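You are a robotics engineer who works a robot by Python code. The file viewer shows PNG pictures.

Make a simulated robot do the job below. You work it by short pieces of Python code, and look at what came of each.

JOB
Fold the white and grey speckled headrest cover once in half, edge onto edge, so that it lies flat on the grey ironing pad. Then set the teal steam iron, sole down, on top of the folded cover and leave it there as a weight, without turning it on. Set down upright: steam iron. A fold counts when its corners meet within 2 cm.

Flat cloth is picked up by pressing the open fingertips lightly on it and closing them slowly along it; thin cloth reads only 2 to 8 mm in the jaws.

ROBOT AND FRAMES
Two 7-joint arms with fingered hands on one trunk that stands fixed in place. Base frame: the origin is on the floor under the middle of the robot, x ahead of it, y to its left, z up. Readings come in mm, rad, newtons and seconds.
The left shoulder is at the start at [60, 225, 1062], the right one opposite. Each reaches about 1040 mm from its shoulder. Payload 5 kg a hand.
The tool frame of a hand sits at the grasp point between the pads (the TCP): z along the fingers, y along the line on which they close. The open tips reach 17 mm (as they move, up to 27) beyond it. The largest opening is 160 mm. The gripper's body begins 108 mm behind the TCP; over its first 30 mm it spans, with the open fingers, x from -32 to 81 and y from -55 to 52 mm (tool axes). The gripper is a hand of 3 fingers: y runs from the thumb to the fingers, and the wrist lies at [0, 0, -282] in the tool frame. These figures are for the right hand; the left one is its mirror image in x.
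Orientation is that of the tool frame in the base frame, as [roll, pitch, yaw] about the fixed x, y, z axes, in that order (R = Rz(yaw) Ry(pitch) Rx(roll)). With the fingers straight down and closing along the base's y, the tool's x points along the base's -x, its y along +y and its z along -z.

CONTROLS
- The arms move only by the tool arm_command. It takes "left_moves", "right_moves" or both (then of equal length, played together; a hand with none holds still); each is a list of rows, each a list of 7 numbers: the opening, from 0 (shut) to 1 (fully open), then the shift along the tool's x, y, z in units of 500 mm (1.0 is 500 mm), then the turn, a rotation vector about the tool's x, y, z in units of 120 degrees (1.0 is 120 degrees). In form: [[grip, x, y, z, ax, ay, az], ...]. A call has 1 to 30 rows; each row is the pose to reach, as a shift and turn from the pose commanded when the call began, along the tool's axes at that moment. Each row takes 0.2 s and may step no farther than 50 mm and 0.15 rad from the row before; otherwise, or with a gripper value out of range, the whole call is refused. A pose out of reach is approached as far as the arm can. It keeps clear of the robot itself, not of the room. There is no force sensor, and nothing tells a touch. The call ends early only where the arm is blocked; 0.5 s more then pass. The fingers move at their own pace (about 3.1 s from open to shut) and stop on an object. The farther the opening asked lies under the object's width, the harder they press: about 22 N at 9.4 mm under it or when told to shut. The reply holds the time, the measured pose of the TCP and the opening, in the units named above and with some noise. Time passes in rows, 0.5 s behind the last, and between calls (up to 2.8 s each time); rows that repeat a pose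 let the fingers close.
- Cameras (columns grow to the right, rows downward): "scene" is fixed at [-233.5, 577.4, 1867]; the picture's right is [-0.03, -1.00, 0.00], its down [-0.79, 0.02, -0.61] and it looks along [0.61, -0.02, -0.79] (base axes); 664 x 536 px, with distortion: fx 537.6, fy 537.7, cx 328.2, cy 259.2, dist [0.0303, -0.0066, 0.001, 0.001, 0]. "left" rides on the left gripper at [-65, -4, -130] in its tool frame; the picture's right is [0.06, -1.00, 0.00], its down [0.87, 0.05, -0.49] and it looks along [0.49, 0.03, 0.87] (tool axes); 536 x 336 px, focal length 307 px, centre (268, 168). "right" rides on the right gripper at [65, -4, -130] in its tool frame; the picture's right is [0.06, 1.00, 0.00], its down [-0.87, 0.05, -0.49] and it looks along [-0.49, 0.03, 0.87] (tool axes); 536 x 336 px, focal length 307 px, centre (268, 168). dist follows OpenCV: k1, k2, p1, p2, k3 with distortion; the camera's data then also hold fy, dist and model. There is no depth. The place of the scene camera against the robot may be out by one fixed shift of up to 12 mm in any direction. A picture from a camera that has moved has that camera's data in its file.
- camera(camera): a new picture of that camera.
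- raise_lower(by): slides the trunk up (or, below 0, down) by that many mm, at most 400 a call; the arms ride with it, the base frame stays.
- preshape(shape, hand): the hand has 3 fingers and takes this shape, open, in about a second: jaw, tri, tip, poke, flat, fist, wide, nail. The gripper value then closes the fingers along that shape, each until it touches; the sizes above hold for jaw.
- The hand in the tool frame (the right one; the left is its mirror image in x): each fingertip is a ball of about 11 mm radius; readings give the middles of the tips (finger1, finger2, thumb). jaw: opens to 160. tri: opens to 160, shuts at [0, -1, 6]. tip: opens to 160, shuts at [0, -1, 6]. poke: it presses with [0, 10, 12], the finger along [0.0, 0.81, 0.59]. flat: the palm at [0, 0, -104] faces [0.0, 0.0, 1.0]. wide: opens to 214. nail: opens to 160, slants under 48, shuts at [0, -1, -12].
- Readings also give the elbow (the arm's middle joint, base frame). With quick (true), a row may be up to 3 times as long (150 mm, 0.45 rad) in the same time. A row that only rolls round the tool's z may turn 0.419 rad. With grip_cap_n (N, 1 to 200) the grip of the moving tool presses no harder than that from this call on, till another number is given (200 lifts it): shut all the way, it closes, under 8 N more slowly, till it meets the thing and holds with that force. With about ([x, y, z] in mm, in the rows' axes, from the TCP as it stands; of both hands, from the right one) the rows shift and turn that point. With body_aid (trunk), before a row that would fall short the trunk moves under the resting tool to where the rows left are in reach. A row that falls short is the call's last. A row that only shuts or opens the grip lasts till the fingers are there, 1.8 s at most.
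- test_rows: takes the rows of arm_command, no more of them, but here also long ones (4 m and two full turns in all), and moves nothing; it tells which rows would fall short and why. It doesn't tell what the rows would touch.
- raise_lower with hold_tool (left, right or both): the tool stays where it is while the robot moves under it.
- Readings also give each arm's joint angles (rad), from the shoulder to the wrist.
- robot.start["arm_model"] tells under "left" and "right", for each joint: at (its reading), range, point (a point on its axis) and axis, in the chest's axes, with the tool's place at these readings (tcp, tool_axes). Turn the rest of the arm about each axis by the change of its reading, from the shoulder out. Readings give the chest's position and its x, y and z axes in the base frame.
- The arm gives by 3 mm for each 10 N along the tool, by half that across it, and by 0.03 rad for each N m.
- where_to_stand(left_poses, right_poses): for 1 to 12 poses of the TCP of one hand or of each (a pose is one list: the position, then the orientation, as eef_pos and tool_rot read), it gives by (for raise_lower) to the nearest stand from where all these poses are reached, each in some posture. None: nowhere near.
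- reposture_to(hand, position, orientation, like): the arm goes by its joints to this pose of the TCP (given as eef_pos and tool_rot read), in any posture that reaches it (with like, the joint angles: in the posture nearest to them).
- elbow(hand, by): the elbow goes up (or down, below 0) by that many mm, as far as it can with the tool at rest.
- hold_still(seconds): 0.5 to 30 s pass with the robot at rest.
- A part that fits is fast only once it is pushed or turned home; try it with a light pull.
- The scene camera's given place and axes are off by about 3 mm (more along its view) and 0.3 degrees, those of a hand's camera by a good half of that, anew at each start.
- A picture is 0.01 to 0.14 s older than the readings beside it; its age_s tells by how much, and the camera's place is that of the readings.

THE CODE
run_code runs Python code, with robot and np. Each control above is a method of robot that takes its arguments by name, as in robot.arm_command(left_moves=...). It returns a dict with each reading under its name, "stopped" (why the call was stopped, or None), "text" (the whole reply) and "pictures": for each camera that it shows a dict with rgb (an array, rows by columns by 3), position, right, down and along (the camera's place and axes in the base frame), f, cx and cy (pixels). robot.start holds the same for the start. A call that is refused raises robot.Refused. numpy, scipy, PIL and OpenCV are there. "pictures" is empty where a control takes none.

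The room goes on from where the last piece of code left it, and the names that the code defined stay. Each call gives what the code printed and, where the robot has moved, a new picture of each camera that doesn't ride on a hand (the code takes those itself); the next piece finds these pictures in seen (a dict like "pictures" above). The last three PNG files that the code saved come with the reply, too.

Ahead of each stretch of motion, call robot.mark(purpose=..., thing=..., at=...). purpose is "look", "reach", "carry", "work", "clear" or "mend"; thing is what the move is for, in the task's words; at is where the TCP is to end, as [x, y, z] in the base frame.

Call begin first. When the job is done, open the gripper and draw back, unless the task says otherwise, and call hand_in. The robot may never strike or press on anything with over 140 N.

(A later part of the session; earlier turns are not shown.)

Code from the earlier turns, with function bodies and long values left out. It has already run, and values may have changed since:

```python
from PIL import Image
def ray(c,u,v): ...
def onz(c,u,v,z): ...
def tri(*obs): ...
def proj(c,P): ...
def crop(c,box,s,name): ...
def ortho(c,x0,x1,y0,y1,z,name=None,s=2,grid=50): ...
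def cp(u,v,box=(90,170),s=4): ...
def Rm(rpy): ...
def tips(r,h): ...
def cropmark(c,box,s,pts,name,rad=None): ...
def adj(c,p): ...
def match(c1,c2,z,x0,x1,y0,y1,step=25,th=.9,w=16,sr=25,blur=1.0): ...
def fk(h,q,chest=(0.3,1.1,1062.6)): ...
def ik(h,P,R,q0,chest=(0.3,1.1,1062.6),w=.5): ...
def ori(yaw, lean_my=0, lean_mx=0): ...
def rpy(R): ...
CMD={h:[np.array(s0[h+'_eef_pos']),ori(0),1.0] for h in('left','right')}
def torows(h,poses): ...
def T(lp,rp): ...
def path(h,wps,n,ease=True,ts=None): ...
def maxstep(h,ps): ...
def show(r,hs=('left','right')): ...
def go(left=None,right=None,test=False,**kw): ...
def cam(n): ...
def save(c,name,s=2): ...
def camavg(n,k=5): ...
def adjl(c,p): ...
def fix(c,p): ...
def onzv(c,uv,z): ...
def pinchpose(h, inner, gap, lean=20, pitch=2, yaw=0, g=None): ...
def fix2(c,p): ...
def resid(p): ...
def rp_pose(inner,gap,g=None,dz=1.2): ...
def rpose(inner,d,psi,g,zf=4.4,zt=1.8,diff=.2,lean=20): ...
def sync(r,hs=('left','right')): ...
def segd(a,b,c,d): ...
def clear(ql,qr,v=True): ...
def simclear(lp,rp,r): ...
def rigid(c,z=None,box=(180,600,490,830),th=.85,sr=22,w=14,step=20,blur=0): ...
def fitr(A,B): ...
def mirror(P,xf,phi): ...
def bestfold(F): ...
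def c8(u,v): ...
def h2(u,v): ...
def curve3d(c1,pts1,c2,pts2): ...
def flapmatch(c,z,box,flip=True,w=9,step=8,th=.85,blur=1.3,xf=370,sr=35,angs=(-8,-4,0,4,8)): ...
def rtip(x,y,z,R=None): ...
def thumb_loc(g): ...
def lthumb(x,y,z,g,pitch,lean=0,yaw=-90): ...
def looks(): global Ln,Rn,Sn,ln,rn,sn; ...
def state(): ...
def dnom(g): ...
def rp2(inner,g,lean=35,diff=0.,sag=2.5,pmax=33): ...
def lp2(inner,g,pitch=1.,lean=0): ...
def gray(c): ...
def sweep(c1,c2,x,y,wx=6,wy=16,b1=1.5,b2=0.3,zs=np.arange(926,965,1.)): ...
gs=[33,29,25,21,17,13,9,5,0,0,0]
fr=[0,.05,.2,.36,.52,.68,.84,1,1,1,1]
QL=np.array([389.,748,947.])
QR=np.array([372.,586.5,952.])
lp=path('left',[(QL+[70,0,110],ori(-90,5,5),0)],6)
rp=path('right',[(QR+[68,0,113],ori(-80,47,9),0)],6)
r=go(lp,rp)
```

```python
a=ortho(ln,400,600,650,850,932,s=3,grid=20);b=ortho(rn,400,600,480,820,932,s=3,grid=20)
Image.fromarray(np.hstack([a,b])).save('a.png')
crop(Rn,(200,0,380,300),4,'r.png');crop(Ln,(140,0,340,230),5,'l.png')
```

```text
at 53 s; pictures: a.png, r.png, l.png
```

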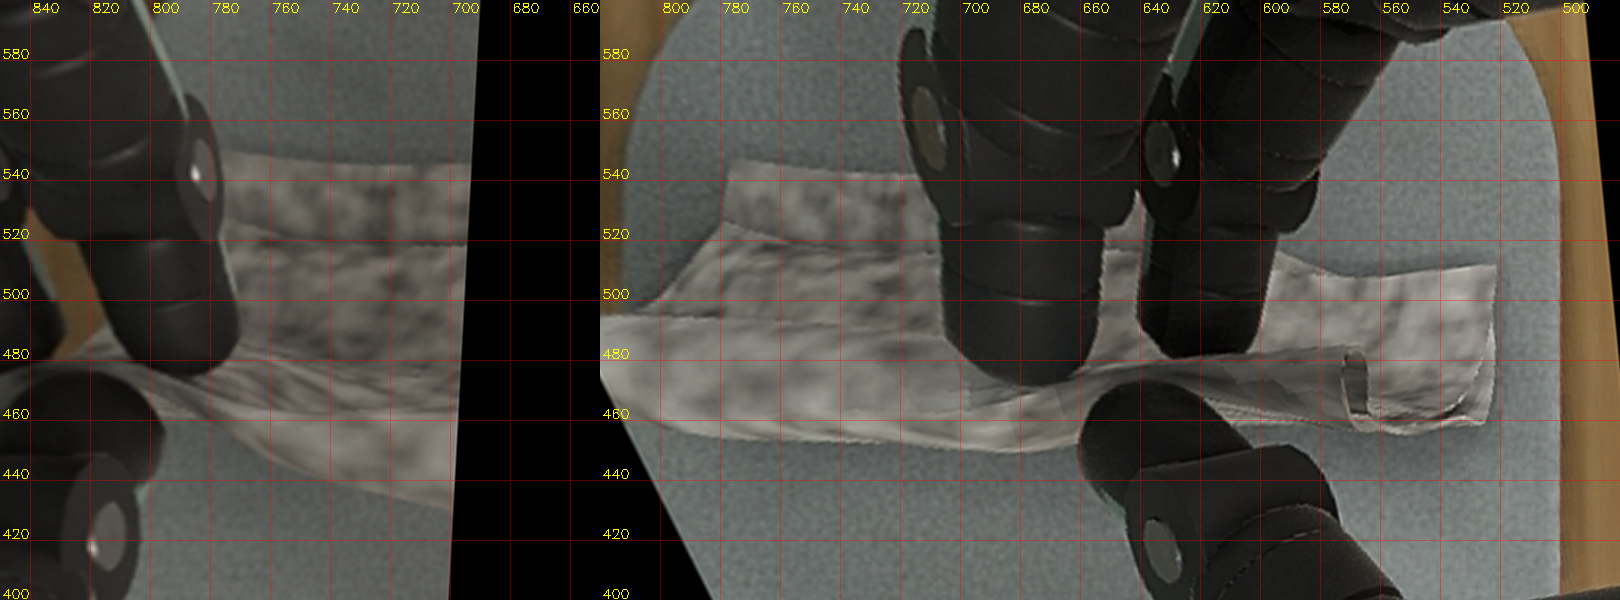

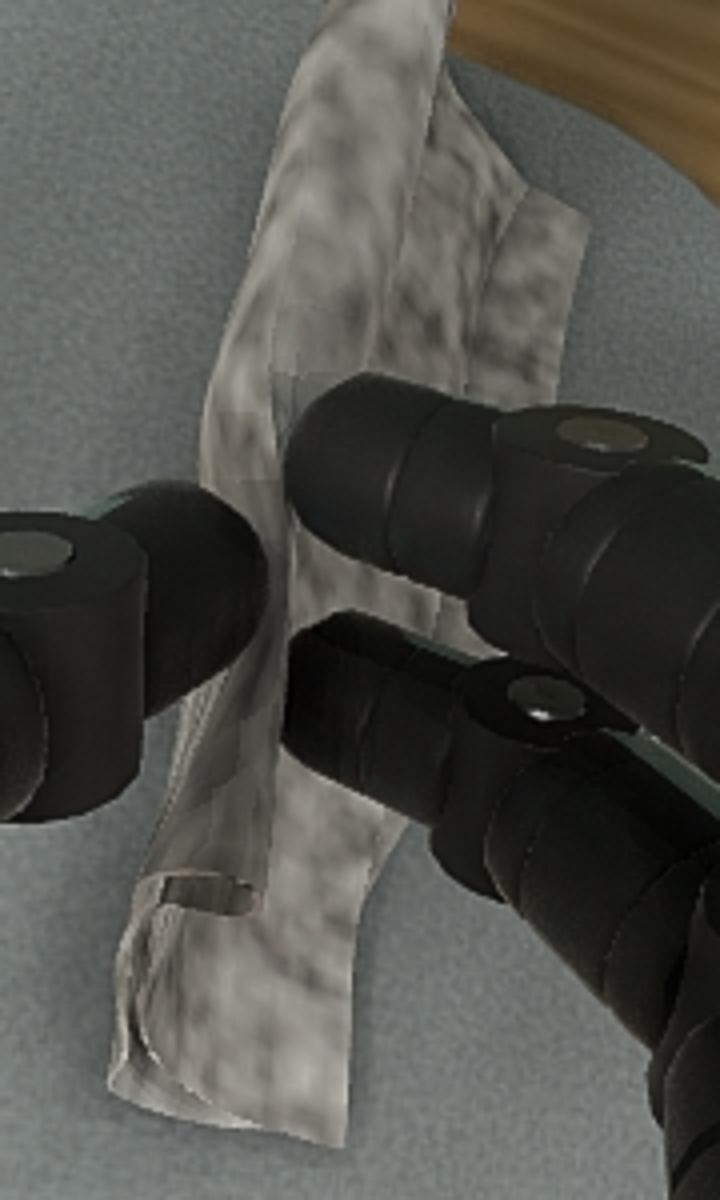

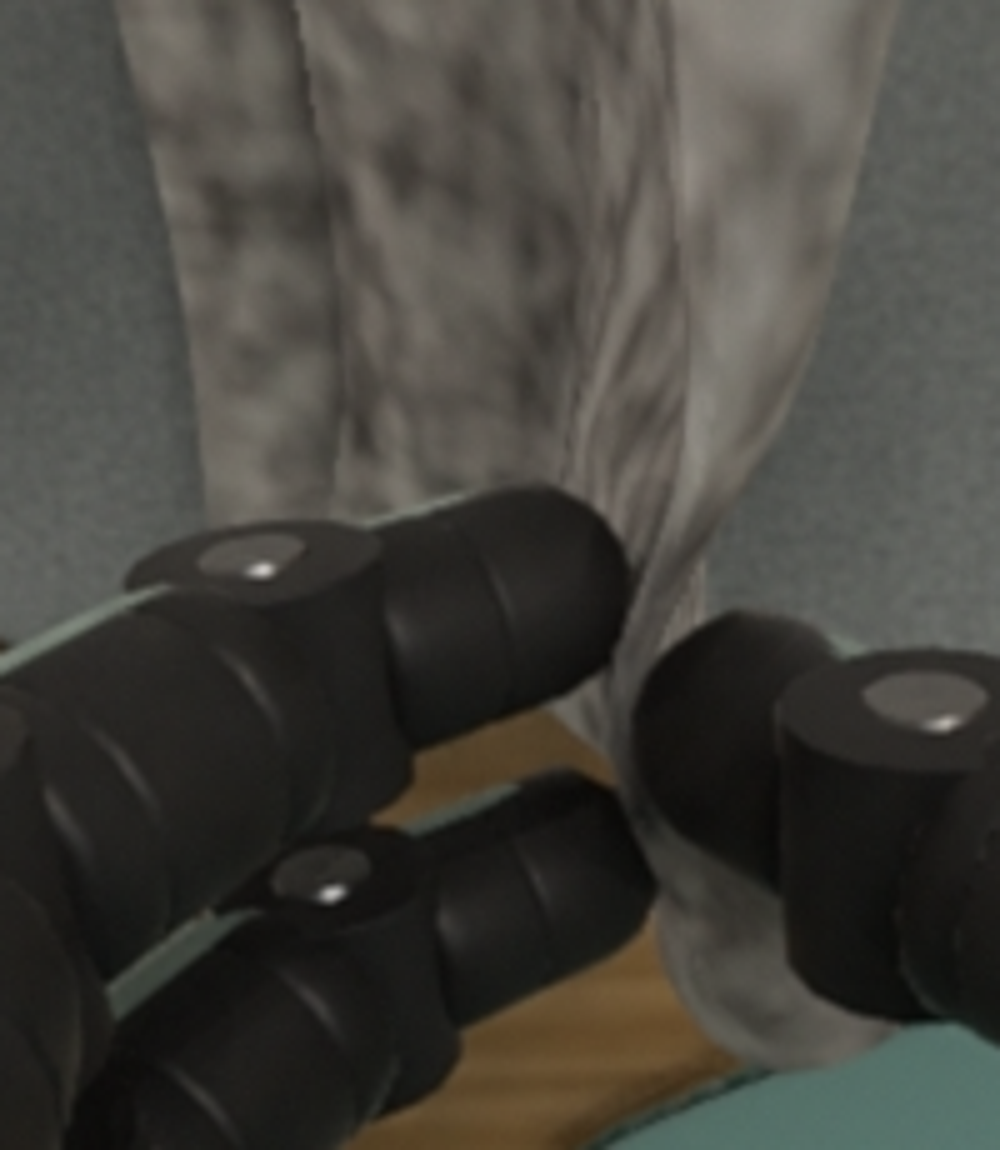

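```python
lp=path('left',[((424,748,1020),ori(-90,2,6),0),((393,748,980),ori(-90,0,8),0),((375,748,951),ori(-90,0,8),0)],11)
rp=path('right',[((406,586.5,1025),ori(-80,42,10),0),((376,586,986),ori(-80,38,12),0),((357,585.5,959),ori(-80,35,13),0)],11)
simclear(lp,rp,r);go(lp,rp,test=True)
robot.mark(purpose='work',thing='headrest cover, lay the fold down flat',at=[float(x) for x in lp[-1][0]])
r=go(lp,rp);looks()
a=ortho(ln,320,600,650,850,932,s=3,grid=20);b=ortho(rn,320,600,480,820,932,s=3,grid=20)
Image.fromarray(np.hstack([a,b])).save('l.png')
```

```text
224 0 0 | 223 0 0 | 221 0 0 | 218 0 0 | 212 0 0 | 205 0 0 | 197 0 0 | 190 0 0 | 183 0 0 | 177 0 0 | 172 0 0 | 
left [15.151  0.015]
right [15.021  0.024]
every row is in reach
left fingertips at the last pose, as now bent (base frame): [[385.0, 733.0, 948.0], [385.0, 763.0, 948.0], [365.0, 748.0, 947.0]]
right fingertips at the last pose, as now bent (base frame): [[365.0, 601.0, 964.0], [373.0, 576.0, 949.0], [347.0, 584.0, 951.0]]
t 56.1 stopped None chest [-0.4, 0.4, 1063.7]
left [376.4, 746.4, 951.0] err [ 1.4 -1.6  0. ] [0.002 0.    0.004] gap 3.7 elbow [167.5, 464.8, 1368.4] q [0.754, 0.321, -0.332, 1.47, -0.253, 1.162, -1.414]
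   tips [[-14.9, 10.9, 5.0], [15.2, 9.6, 5.2], [-0.4, -8.5, 2.6]] [[388.0, 731.6, 947.5], [386.6, 761.7, 947.2], [368.3, 746.0, 947.2]]
right [355.5, 583.5, 956.6] err [-1.5 -2.  -2.4] [-0.003  0.001  0.002] gap 6.3 elbow [230.5, 83.2, 1256.2] q [-1.091, 1.286, 0.269, 0.983, -0.737, 0.723, 1.065]
   tips [[14.5, 11.0, 5.1], [-15.3, 12.1, 4.5], [0.0, -11.7, 2.8]] [[362.4, 599.7, 963.4], [372.2, 575.5, 949.1], [345.0, 583.4, 950.6]]
at 56 s; pictures: scene, r.png, s.png, l.png
```

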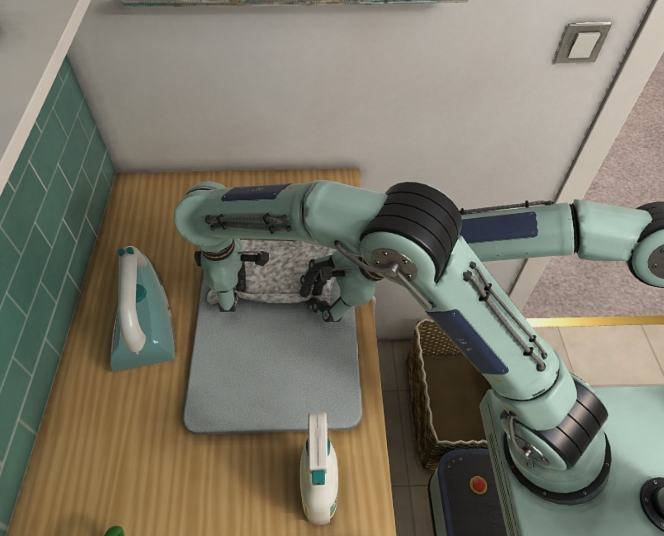

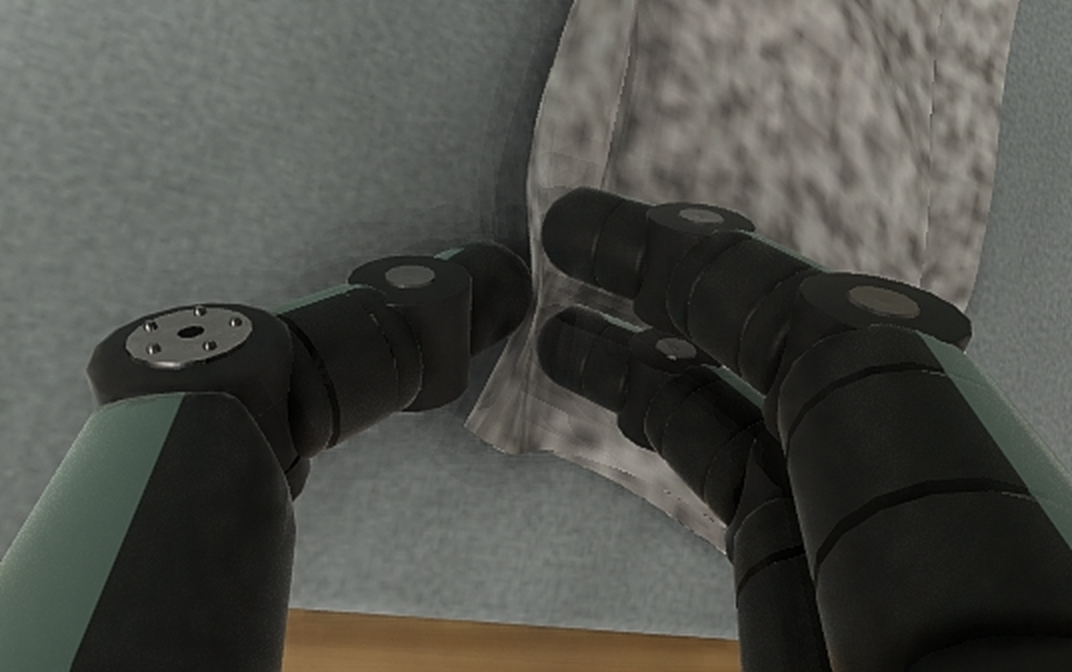

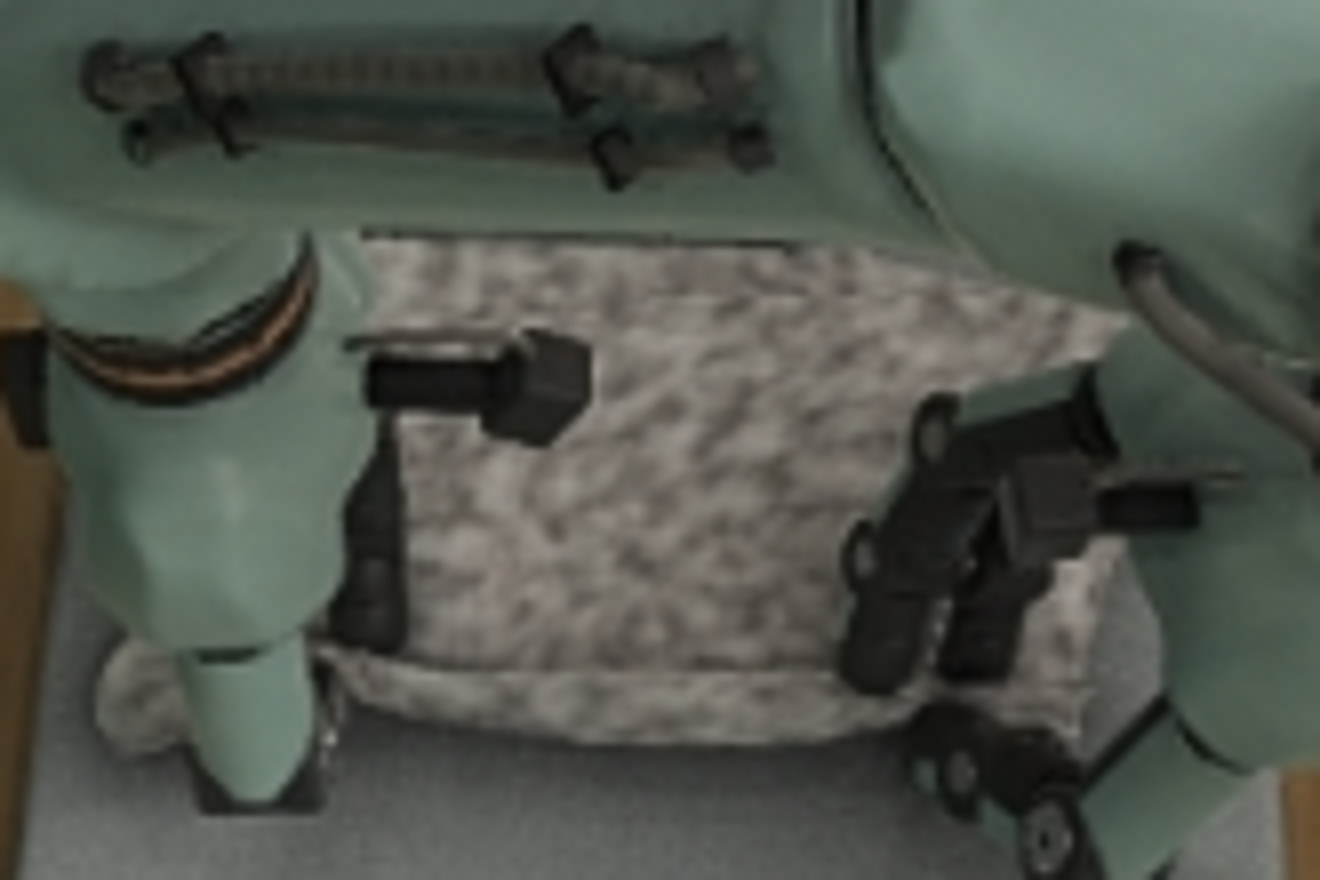

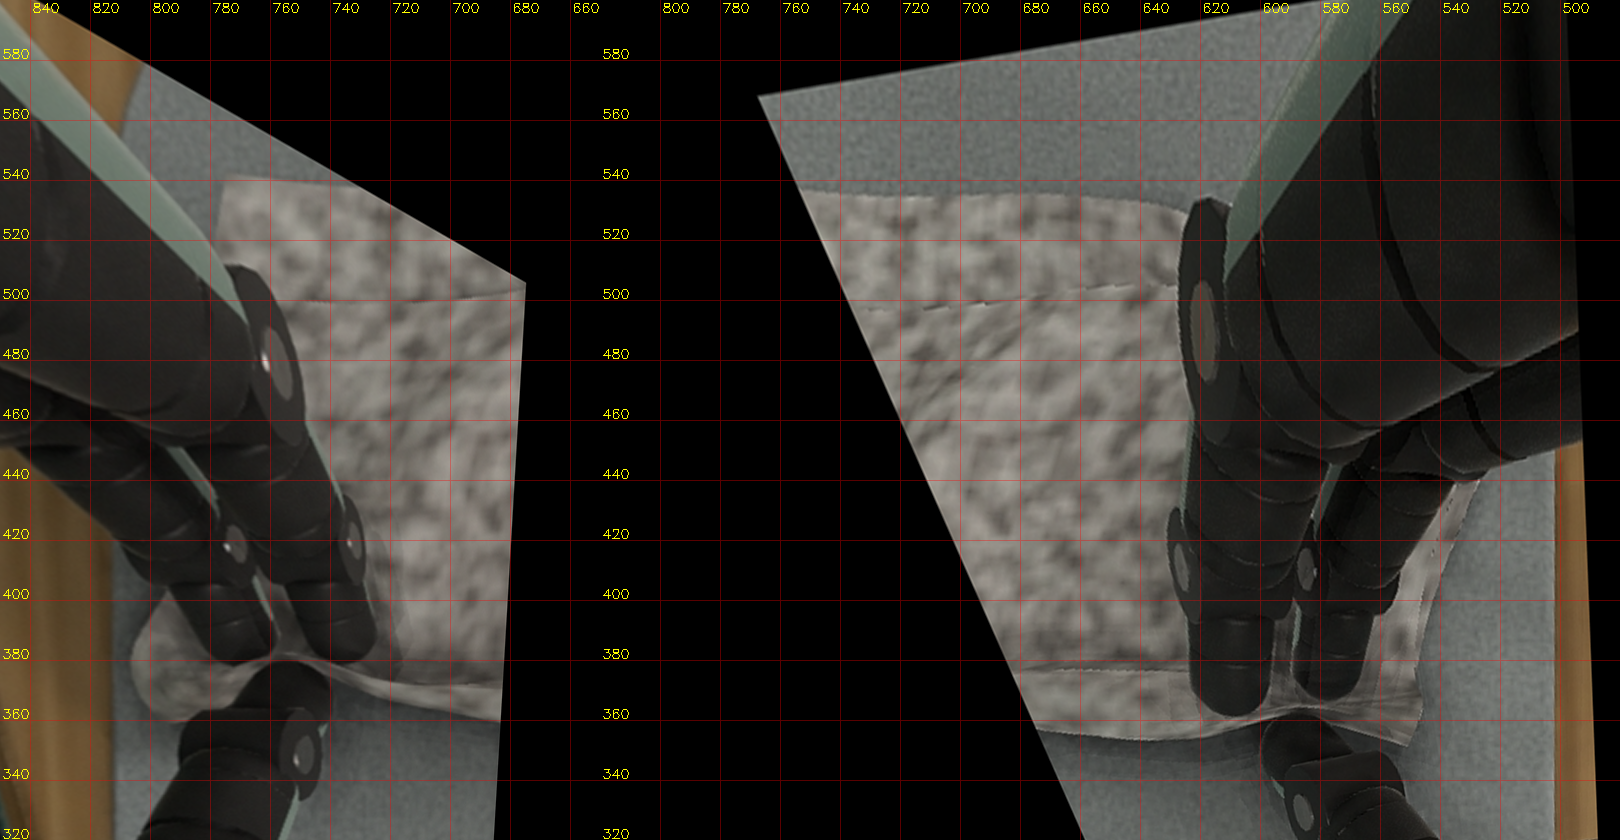

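```python
gcmd=[0,2,6,10,14,18,22,26,30,34,38,42,44,44,44]
gdel=[0,0,0,2,6,10,14,18,22,26,30,34,38,42,44]
lp=[];rp=[]
for i,(gc,gd) in enumerate(zip(gcmd,gdel)):
    d=dnom(gd);f_=(d-17)/(66-17)
    P,R,_=lp2((387+40*f_,747,[944.5,942][i] if i<2 else 941.7),gd,pitch=[5,3][i] if i<2 else 2-f_);lp.append((P,R,gc/160))
    d=max(d,23);zt=np.interp(gd,[0,20,44],[2.6,2.8,4.6]);zf=np.interp(gd,[0,20,44],[4.6,4.8,6.2])
    rp.append(rpose((373+8*f_,577,[948.5,945.5][i] if i<2 else 944.3),d,10,gc,zf=zf,zt=zt,diff=1.2,lean=35))
simclear(lp,rp,r);go(lp,rp,test=True)
robot.mark(purpose='work',thing='headrest cover, smooth the top layer to the far edge',at=[float(x) for x in lp[-1][0]])
r=go(lp,rp);looks()
a=ortho(ln,320,600,650,850,932,s=3,grid=20);b=ortho(rn,320,600,480,820,932,s=3,grid=20)
Image.fromarray(np.hstack([a,b])).save('l.png')
```

```text
159 0 0 | 156 0 0 | 154 0 0 | 154 0 0 | 154 0 0 | 154 0 0 | 162 0 0 | 168 0 0 | 173 0 0 | 177 0 0 | 180 0 0 | 183 0 0 | 184 0 0 | 185 0 0 | 185 0 0 | 
left [4.714 0.052]
right [3.166 0.046]
every row is in reach
left fingertips at the last pose, as now bent (base frame): [[404.0, 732.0, 943.0], [403.0, 762.0, 943.0], [384.0, 747.0, 945.0]]
right fingertips at the last pose, as now bent (base frame): [[354.0, 596.0, 957.0], [361.0, 572.0, 940.0], [334.0, 580.0, 947.0]]
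t 60.0 stopped None chest [0.3, -0.7, 1062.6]
left [391.2, 748.0, 948.2] err [-3.2  1.   0.8] [0.005 0.001 0.001] gap 44.6 elbow [202.8, 470.7, 1351.7] q [0.674, 0.407, -0.365, 1.351, -0.405, 1.295, -1.337]
   tips [[-15.1, 30.6, 6.2], [15.4, 31.9, 5.0], [0.0, -34.7, 4.4]] [[421.9, 733.0, 942.4], [423.2, 763.5, 943.8], [356.6, 748.0, 943.2]]
right [346.0, 579.9, 954.0] err [-0.1 -1.   0.4] [-0.009  0.003 -0.001] gap 45.4 elbow [267.6, 76.5, 1237.7] q [-0.991, 1.335, 0.426, 0.901, -0.691, 0.86, 0.955]
   tips [[15.8, 32.6, 7.0], [-15.0, 32.9, 6.6], [-0.3, -37.4, 6.2]] [[375.2, 601.3, 961.0], [381.3, 576.1, 944.4], [309.5, 577.8, 944.1]]
at 60 s; pictures: scene, r.png, s.png, l.png
```

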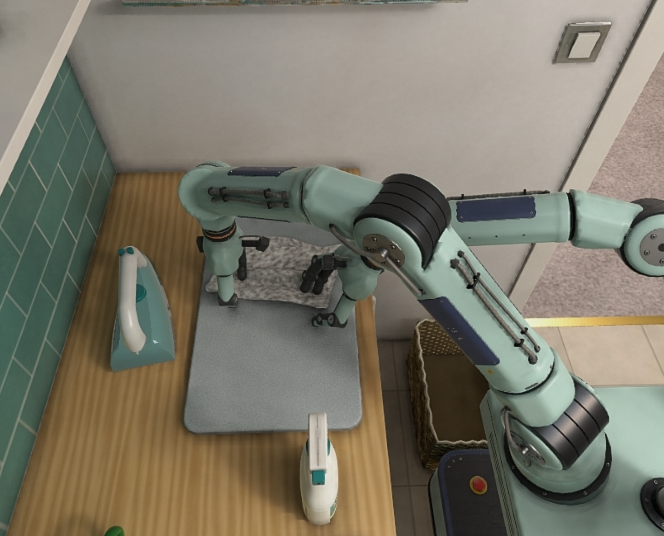

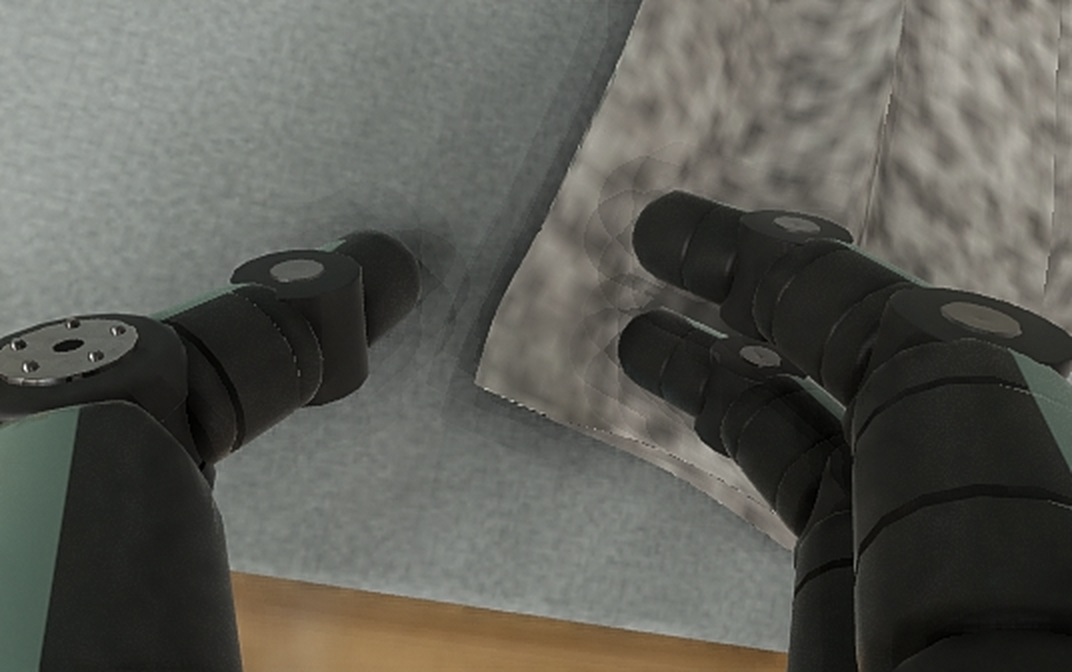

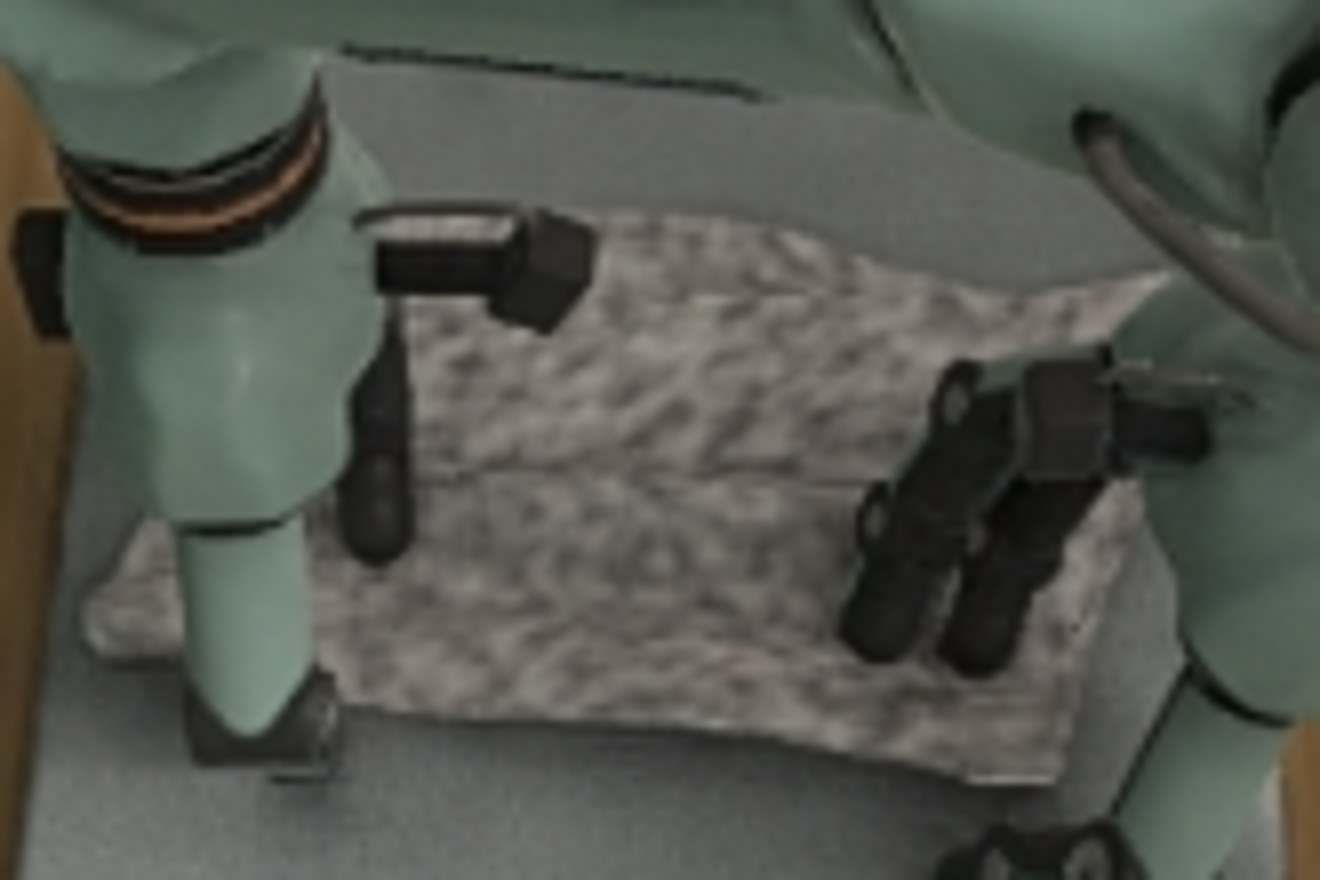

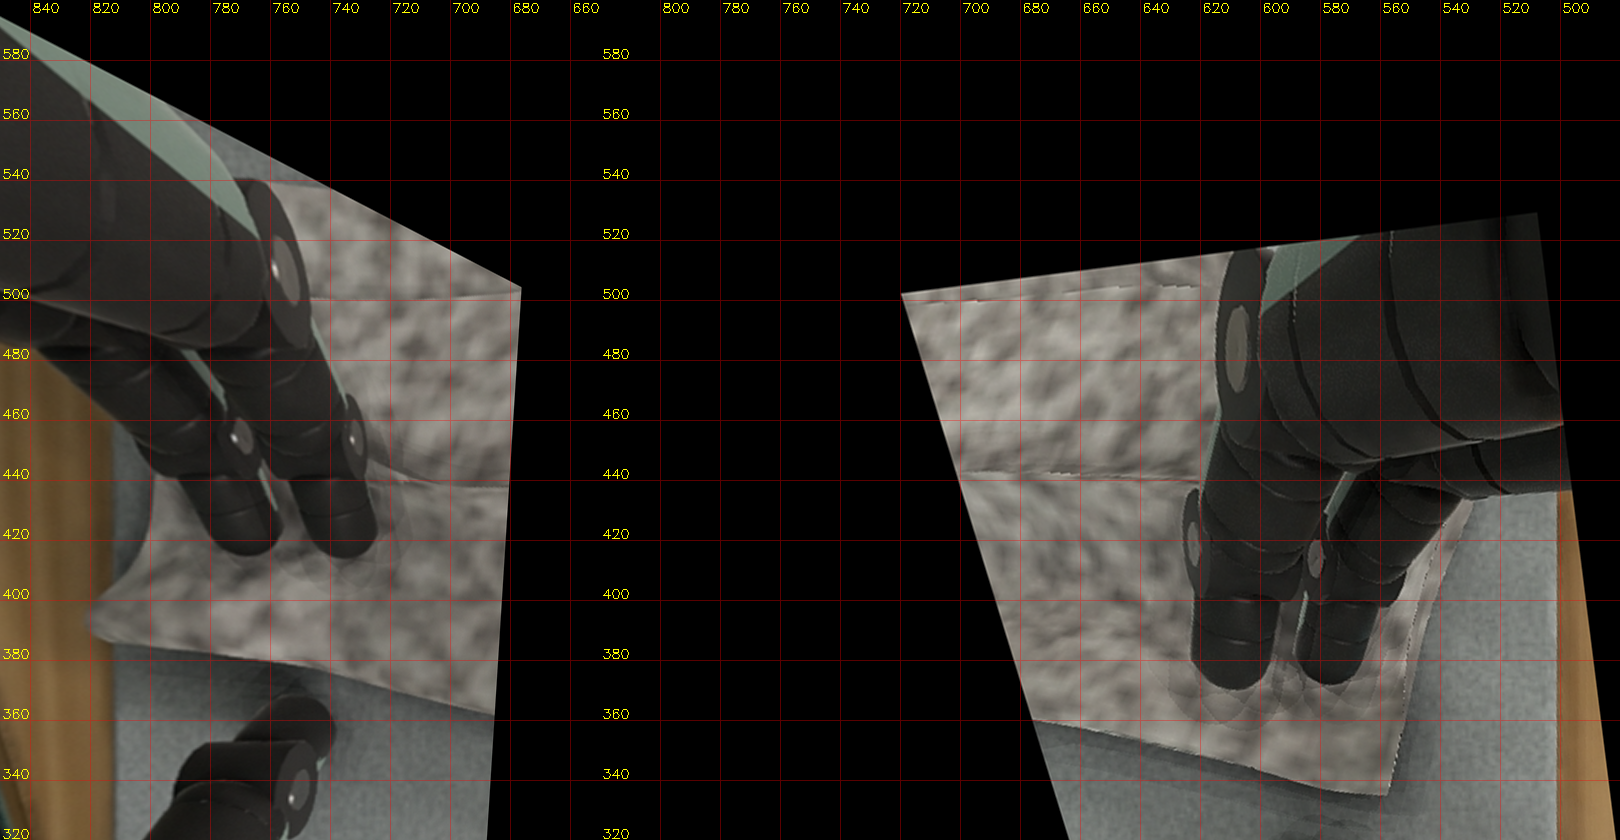

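```python
lp=path('left',[lp2((428,747,972),36,pitch=0),lp2((484,749,972),12,pitch=-2),lp2((490,750,941.7),8,pitch=-2)],11,ts=[.28,.68,1])
P,R,g=CMD['right'];rp=path('right',[(P+[4,-10,35],R,g),((420,540,1045),ori(-82,42,6),.45)],11,ts=[.3,1])
simclear(lp,rp,r);go(lp,rp,test=True)
robot.mark(purpose='work',thing='headrest cover, draw the top layer out to the far edge',at=[float(x) for x in lp[-1][0]])
r=go(lp,rp);looks()
def both():
    a=ortho(ln,320,600,650,850,932,s=3,grid=20);b=ortho(rn,320,600,480,820,932,s=3,grid=20)
    Image.fromarray(np.hstack([a,b])).save('l.png')
both()
```

```text
185 0 0 | 184 0 0 | 182 0 0 | 177 0 0 | 165 0 0 | 151 0 0 | 147 0 0 | 156 0 0 | 166 0 0 | 176 0 0 | 186 0 0 | 
left [26.501  0.01 ]
right [15.148  0.022]
every row is in reach
left fingertips at the last pose, as now bent (base frame): [[510.0, 735.0, 940.0], [511.0, 765.0, 940.0], [444.0, 750.0, 943.0]]
right fingertips at the last pose, as now bent (base frame): [[450.0, 559.0, 1054.0], [456.0, 536.0, 1034.0], [384.0, 539.0, 1031.0]]
t 62.7 stopped None chest [0.6, -0.4, 1062.6]
left [480.8, 750.6, 949.6] err [0.6 0.6 3. ] [ 0.002  0.001 -0.002] gap 10.0 elbow [269.8, 480.6, 1297.0] q [0.613, 0.618, -0.356, 1.004, -0.499, 1.545, -1.323]
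   tips [[-14.1, 13.8, 4.9], [14.7, 12.0, 4.7], [0.1, -15.3, 4.2]] [[494.4, 736.5, 944.2], [492.7, 765.3, 944.5], [465.4, 750.7, 945.9]]
right [419.1, 538.5, 1042.4] err [-0.9 -1.5 -2.6] [-0.007  0.003  0.003] gap 70.2 elbow [294.7, 11.7, 1284.4] q [-0.853, 1.161, 0.461, 1.038, -0.653, 0.763, 0.894]
   tips [[14.8, 46.5, 7.1], [-15.1, 45.5, 7.5], [-0.2, -46.9, 4.7]] [[461.9, 559.2, 1055.5], [467.2, 537.2, 1035.9], [373.7, 536.4, 1029.8]]
at 63 s; pictures: scene, r.png, s.png, l.png
```

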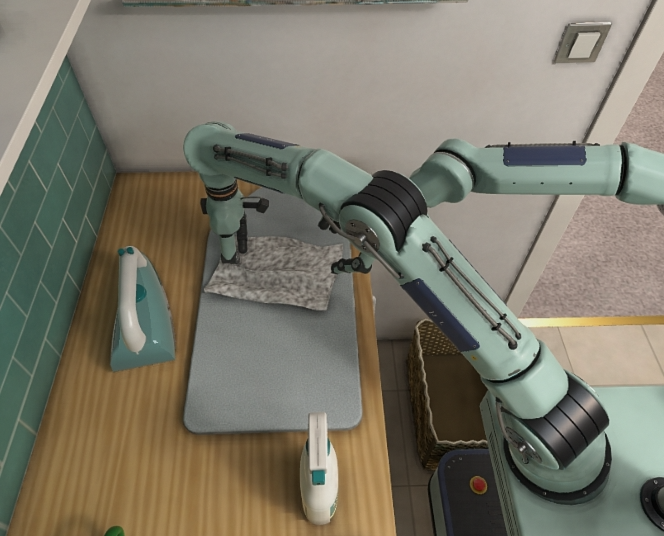

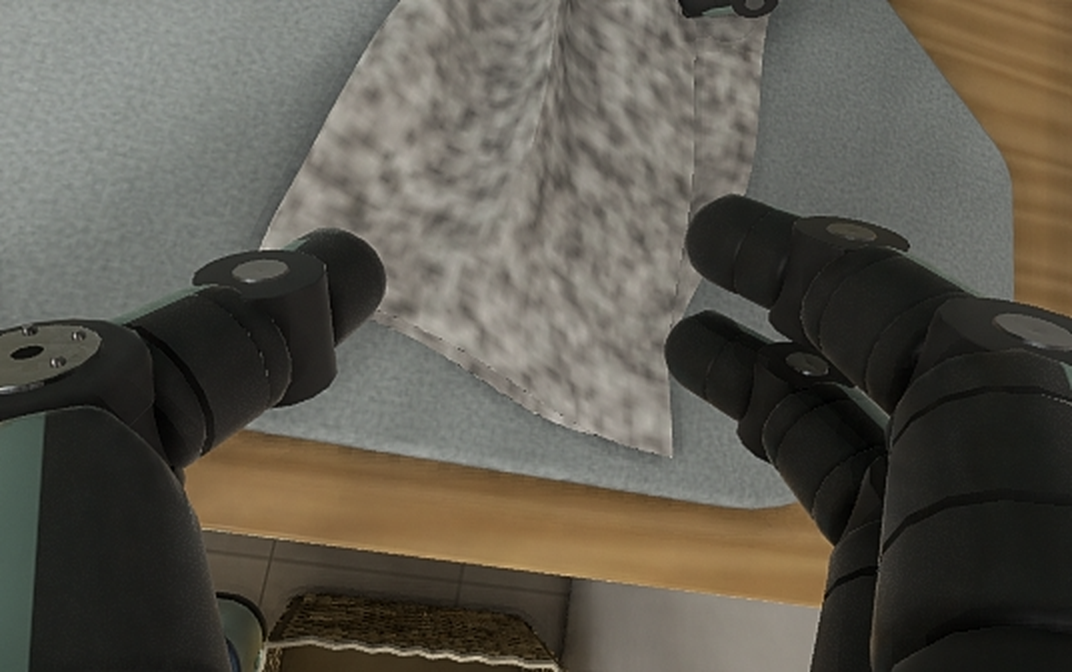

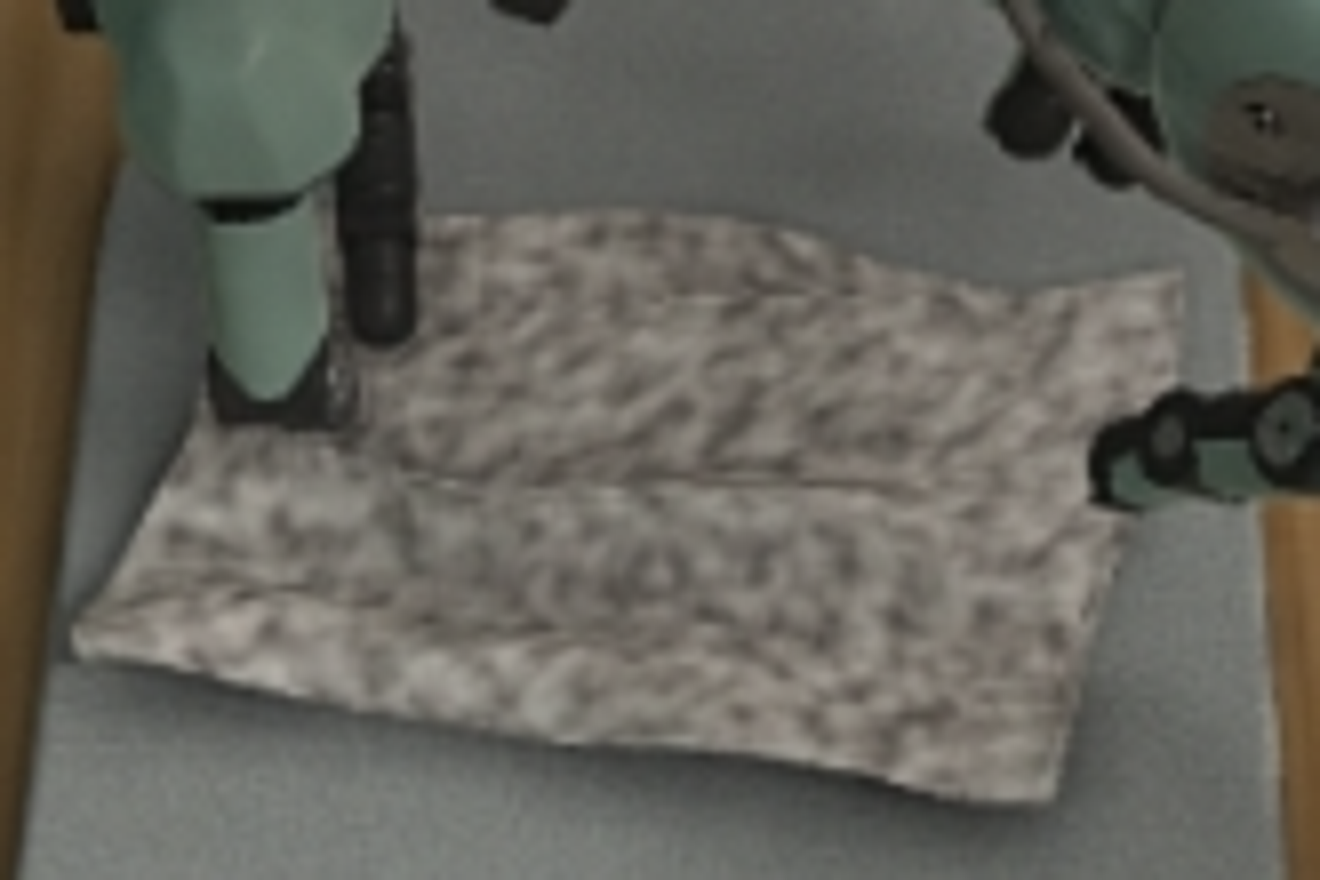

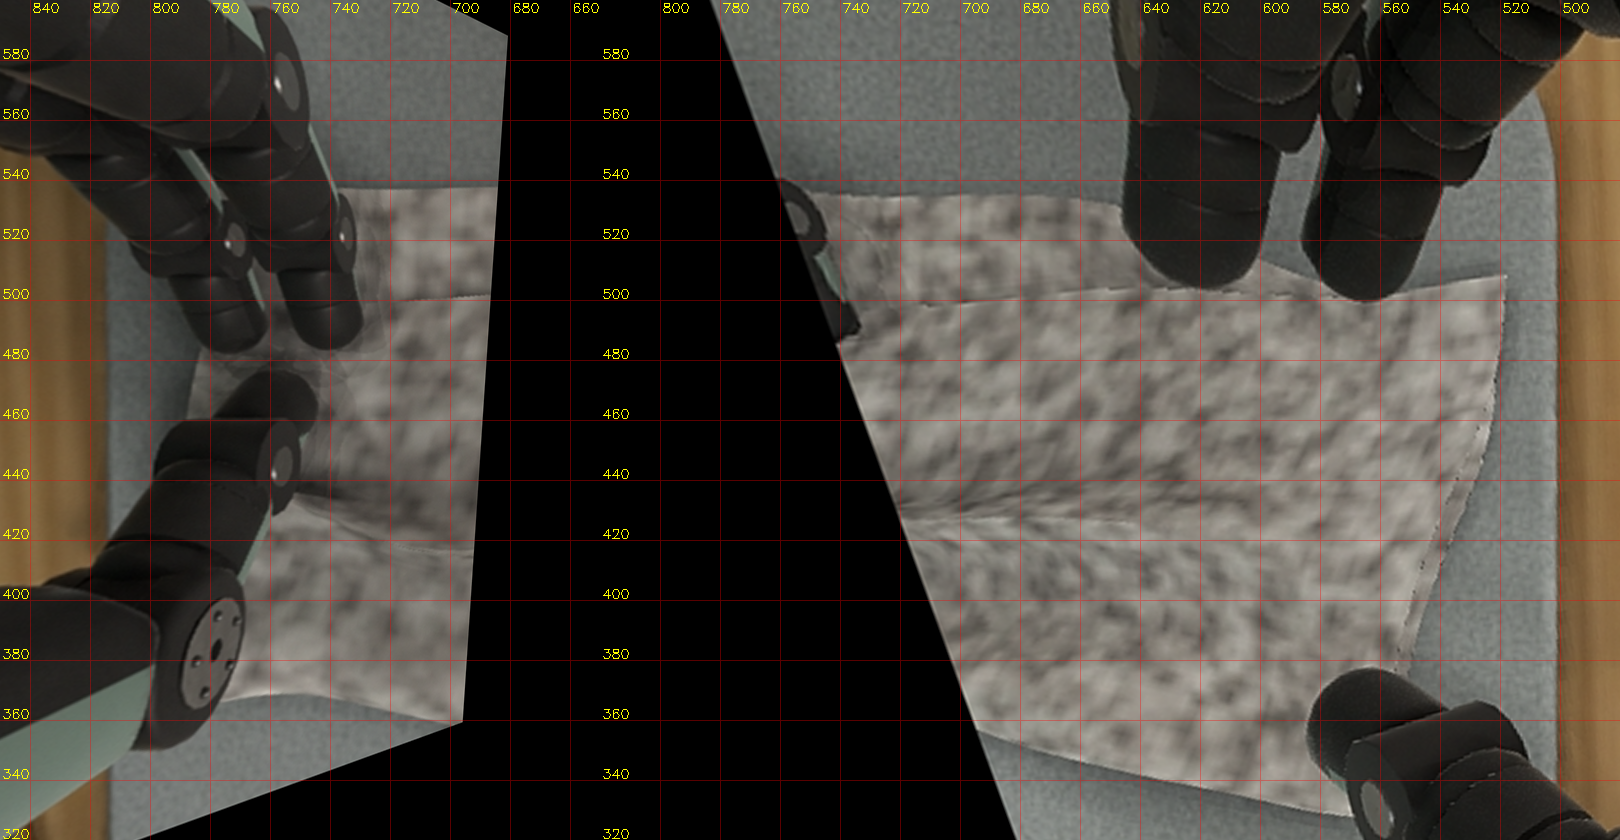

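```python
P,R,g=CMD['left']
lp=path('left',[(P+[39,0,.3],R,g)],9)
robot.mark(purpose='work',thing='headrest cover, draw the top layer out to the far edge',at=[float(x) for x in lp[-1][0]])
r=go(lp,None);looks();both()
```

```text
t 64.9 stopped None chest [0.5, -0.4, 1062.6]
left [517.3, 751.5, 947.5] err [-1.9  1.5  0.6] [ 0.001  0.004 -0.002] gap 8.8 elbow [291.9, 488.4, 1263.1] q [0.604, 0.721, -0.356, 0.819, -0.531, 1.667, -1.344]
   tips [[-14.9, 10.6, 5.3], [15.1, 10.5, 5.2], [0.1, -15.6, 4.2]] [[527.7, 736.6, 941.8], [527.6, 766.6, 941.9], [501.5, 751.6, 943.9]]
at 65 s; pictures: scene, r.png, s.png, l.png
```

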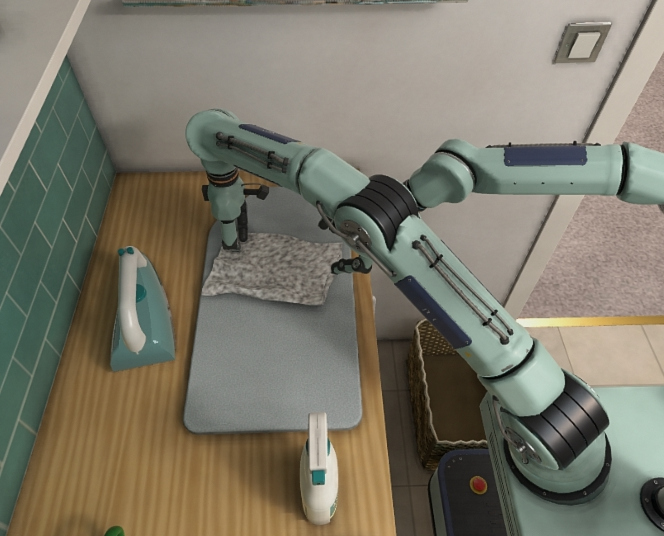

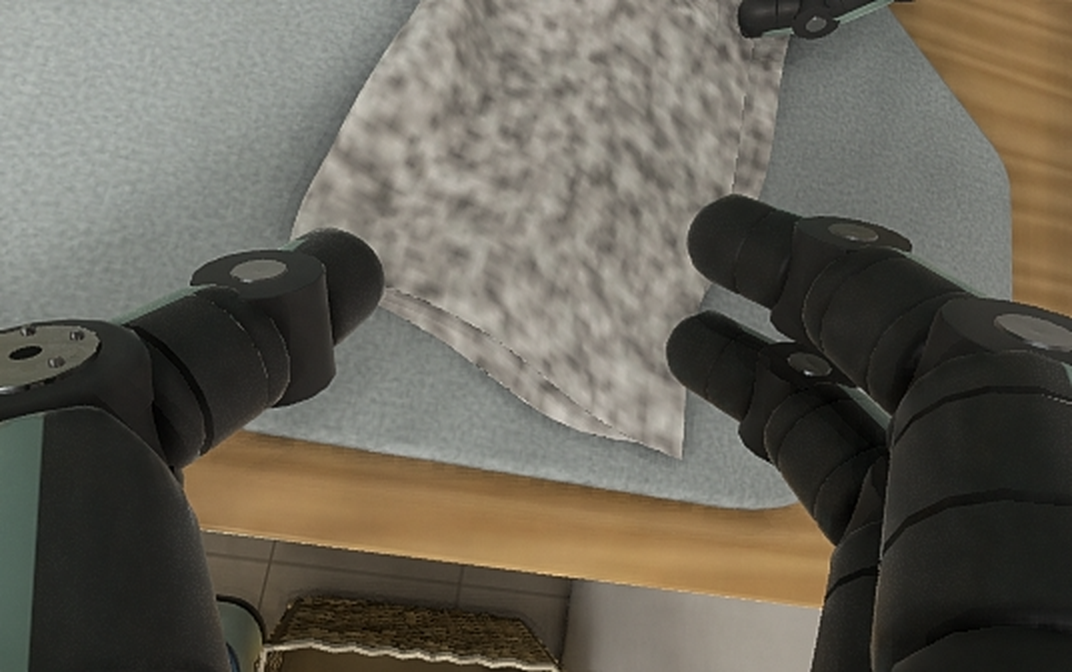

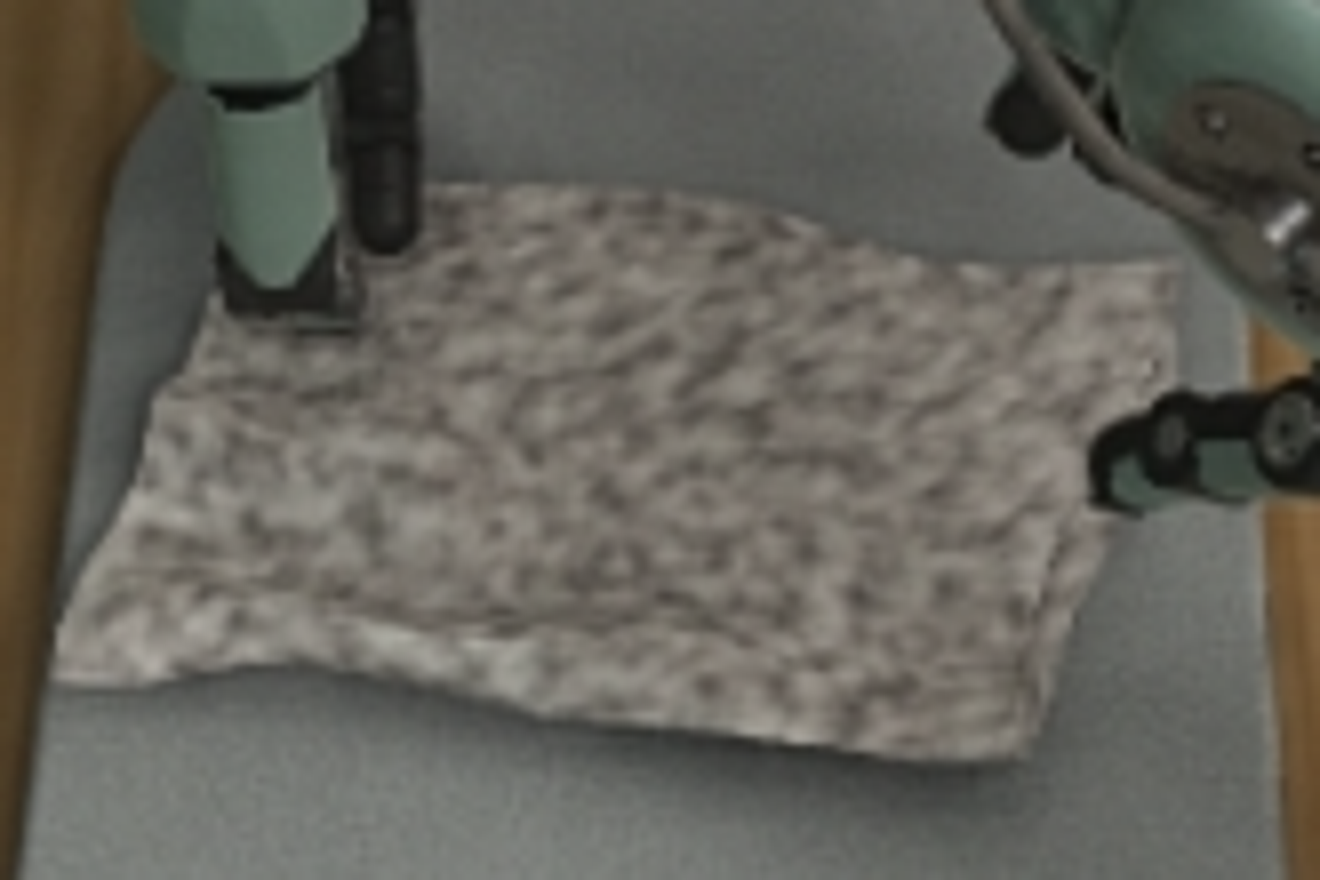

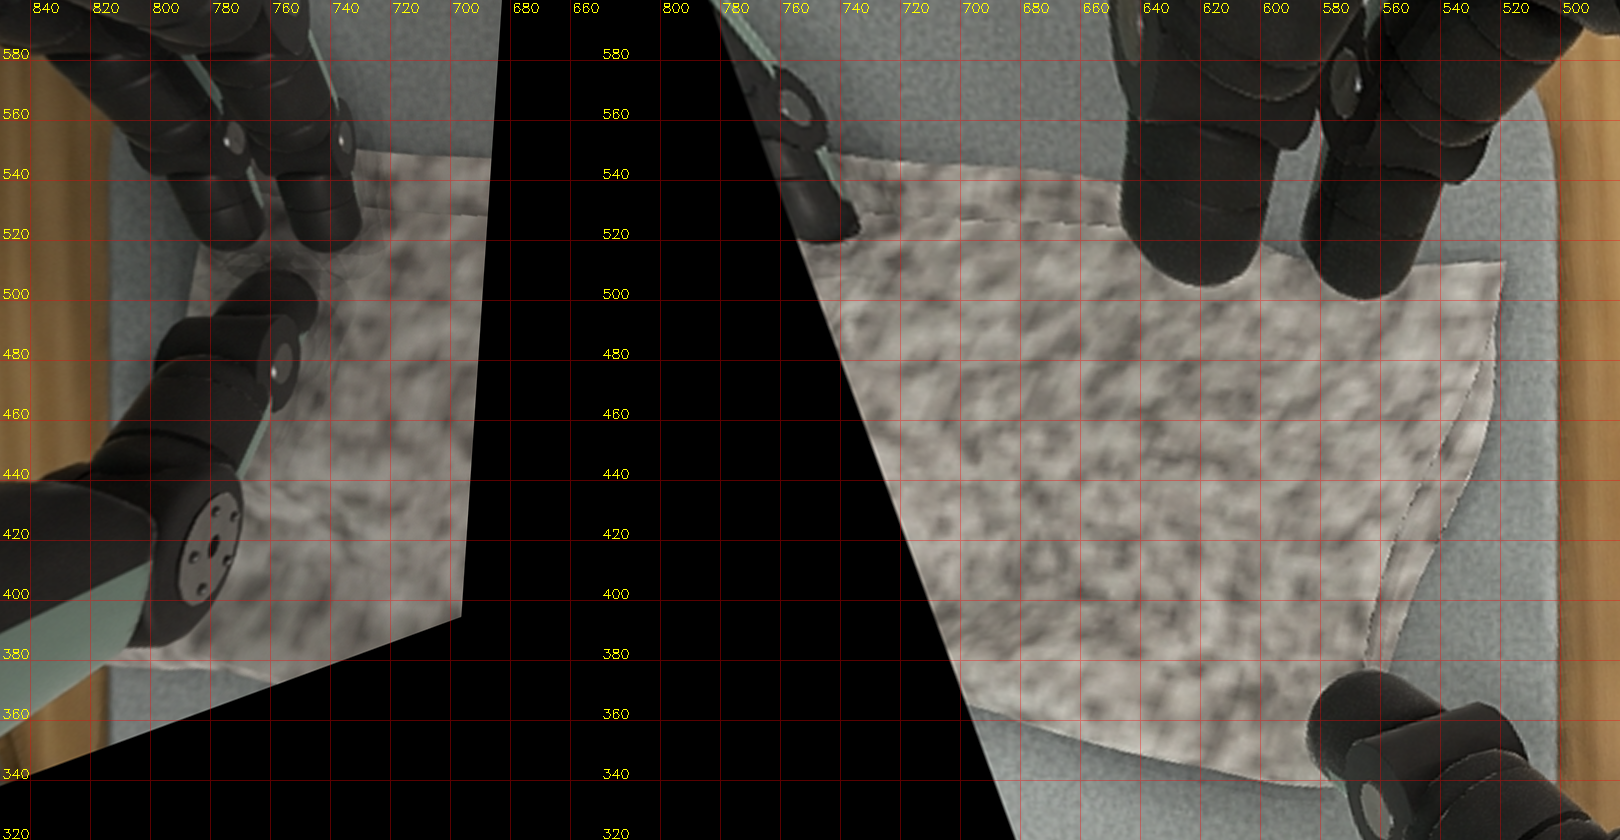

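```python
P,R,g=CMD['left']
lp=path('left',[(P+[3,0,.9],R,g),(P+[16,-1,1.0],R,g)],6)
r=go(lp,None);looks();both();save(Ln,'r.png')
```

```text
t 66.3 stopped None chest [0.8, -0.2, 1062.5]
left [534.2, 749.4, 950.3] err [-1.   0.4  2.4] [ 0.002  0.001 -0.003] gap 9.0 elbow [302.9, 487.9, 1248.9] q [0.599, 0.77, -0.358, 0.726, -0.546, 1.73, -1.358]
   tips [[-14.9, 10.6, 5.3], [15.0, 12.2, 5.0], [0.1, -15.6, 4.2]] [[544.6, 734.5, 944.6], [546.3, 764.4, 944.9], [518.5, 749.6, 946.7]]
at 66 s; pictures: scene, s.png, l.png, r.png
```

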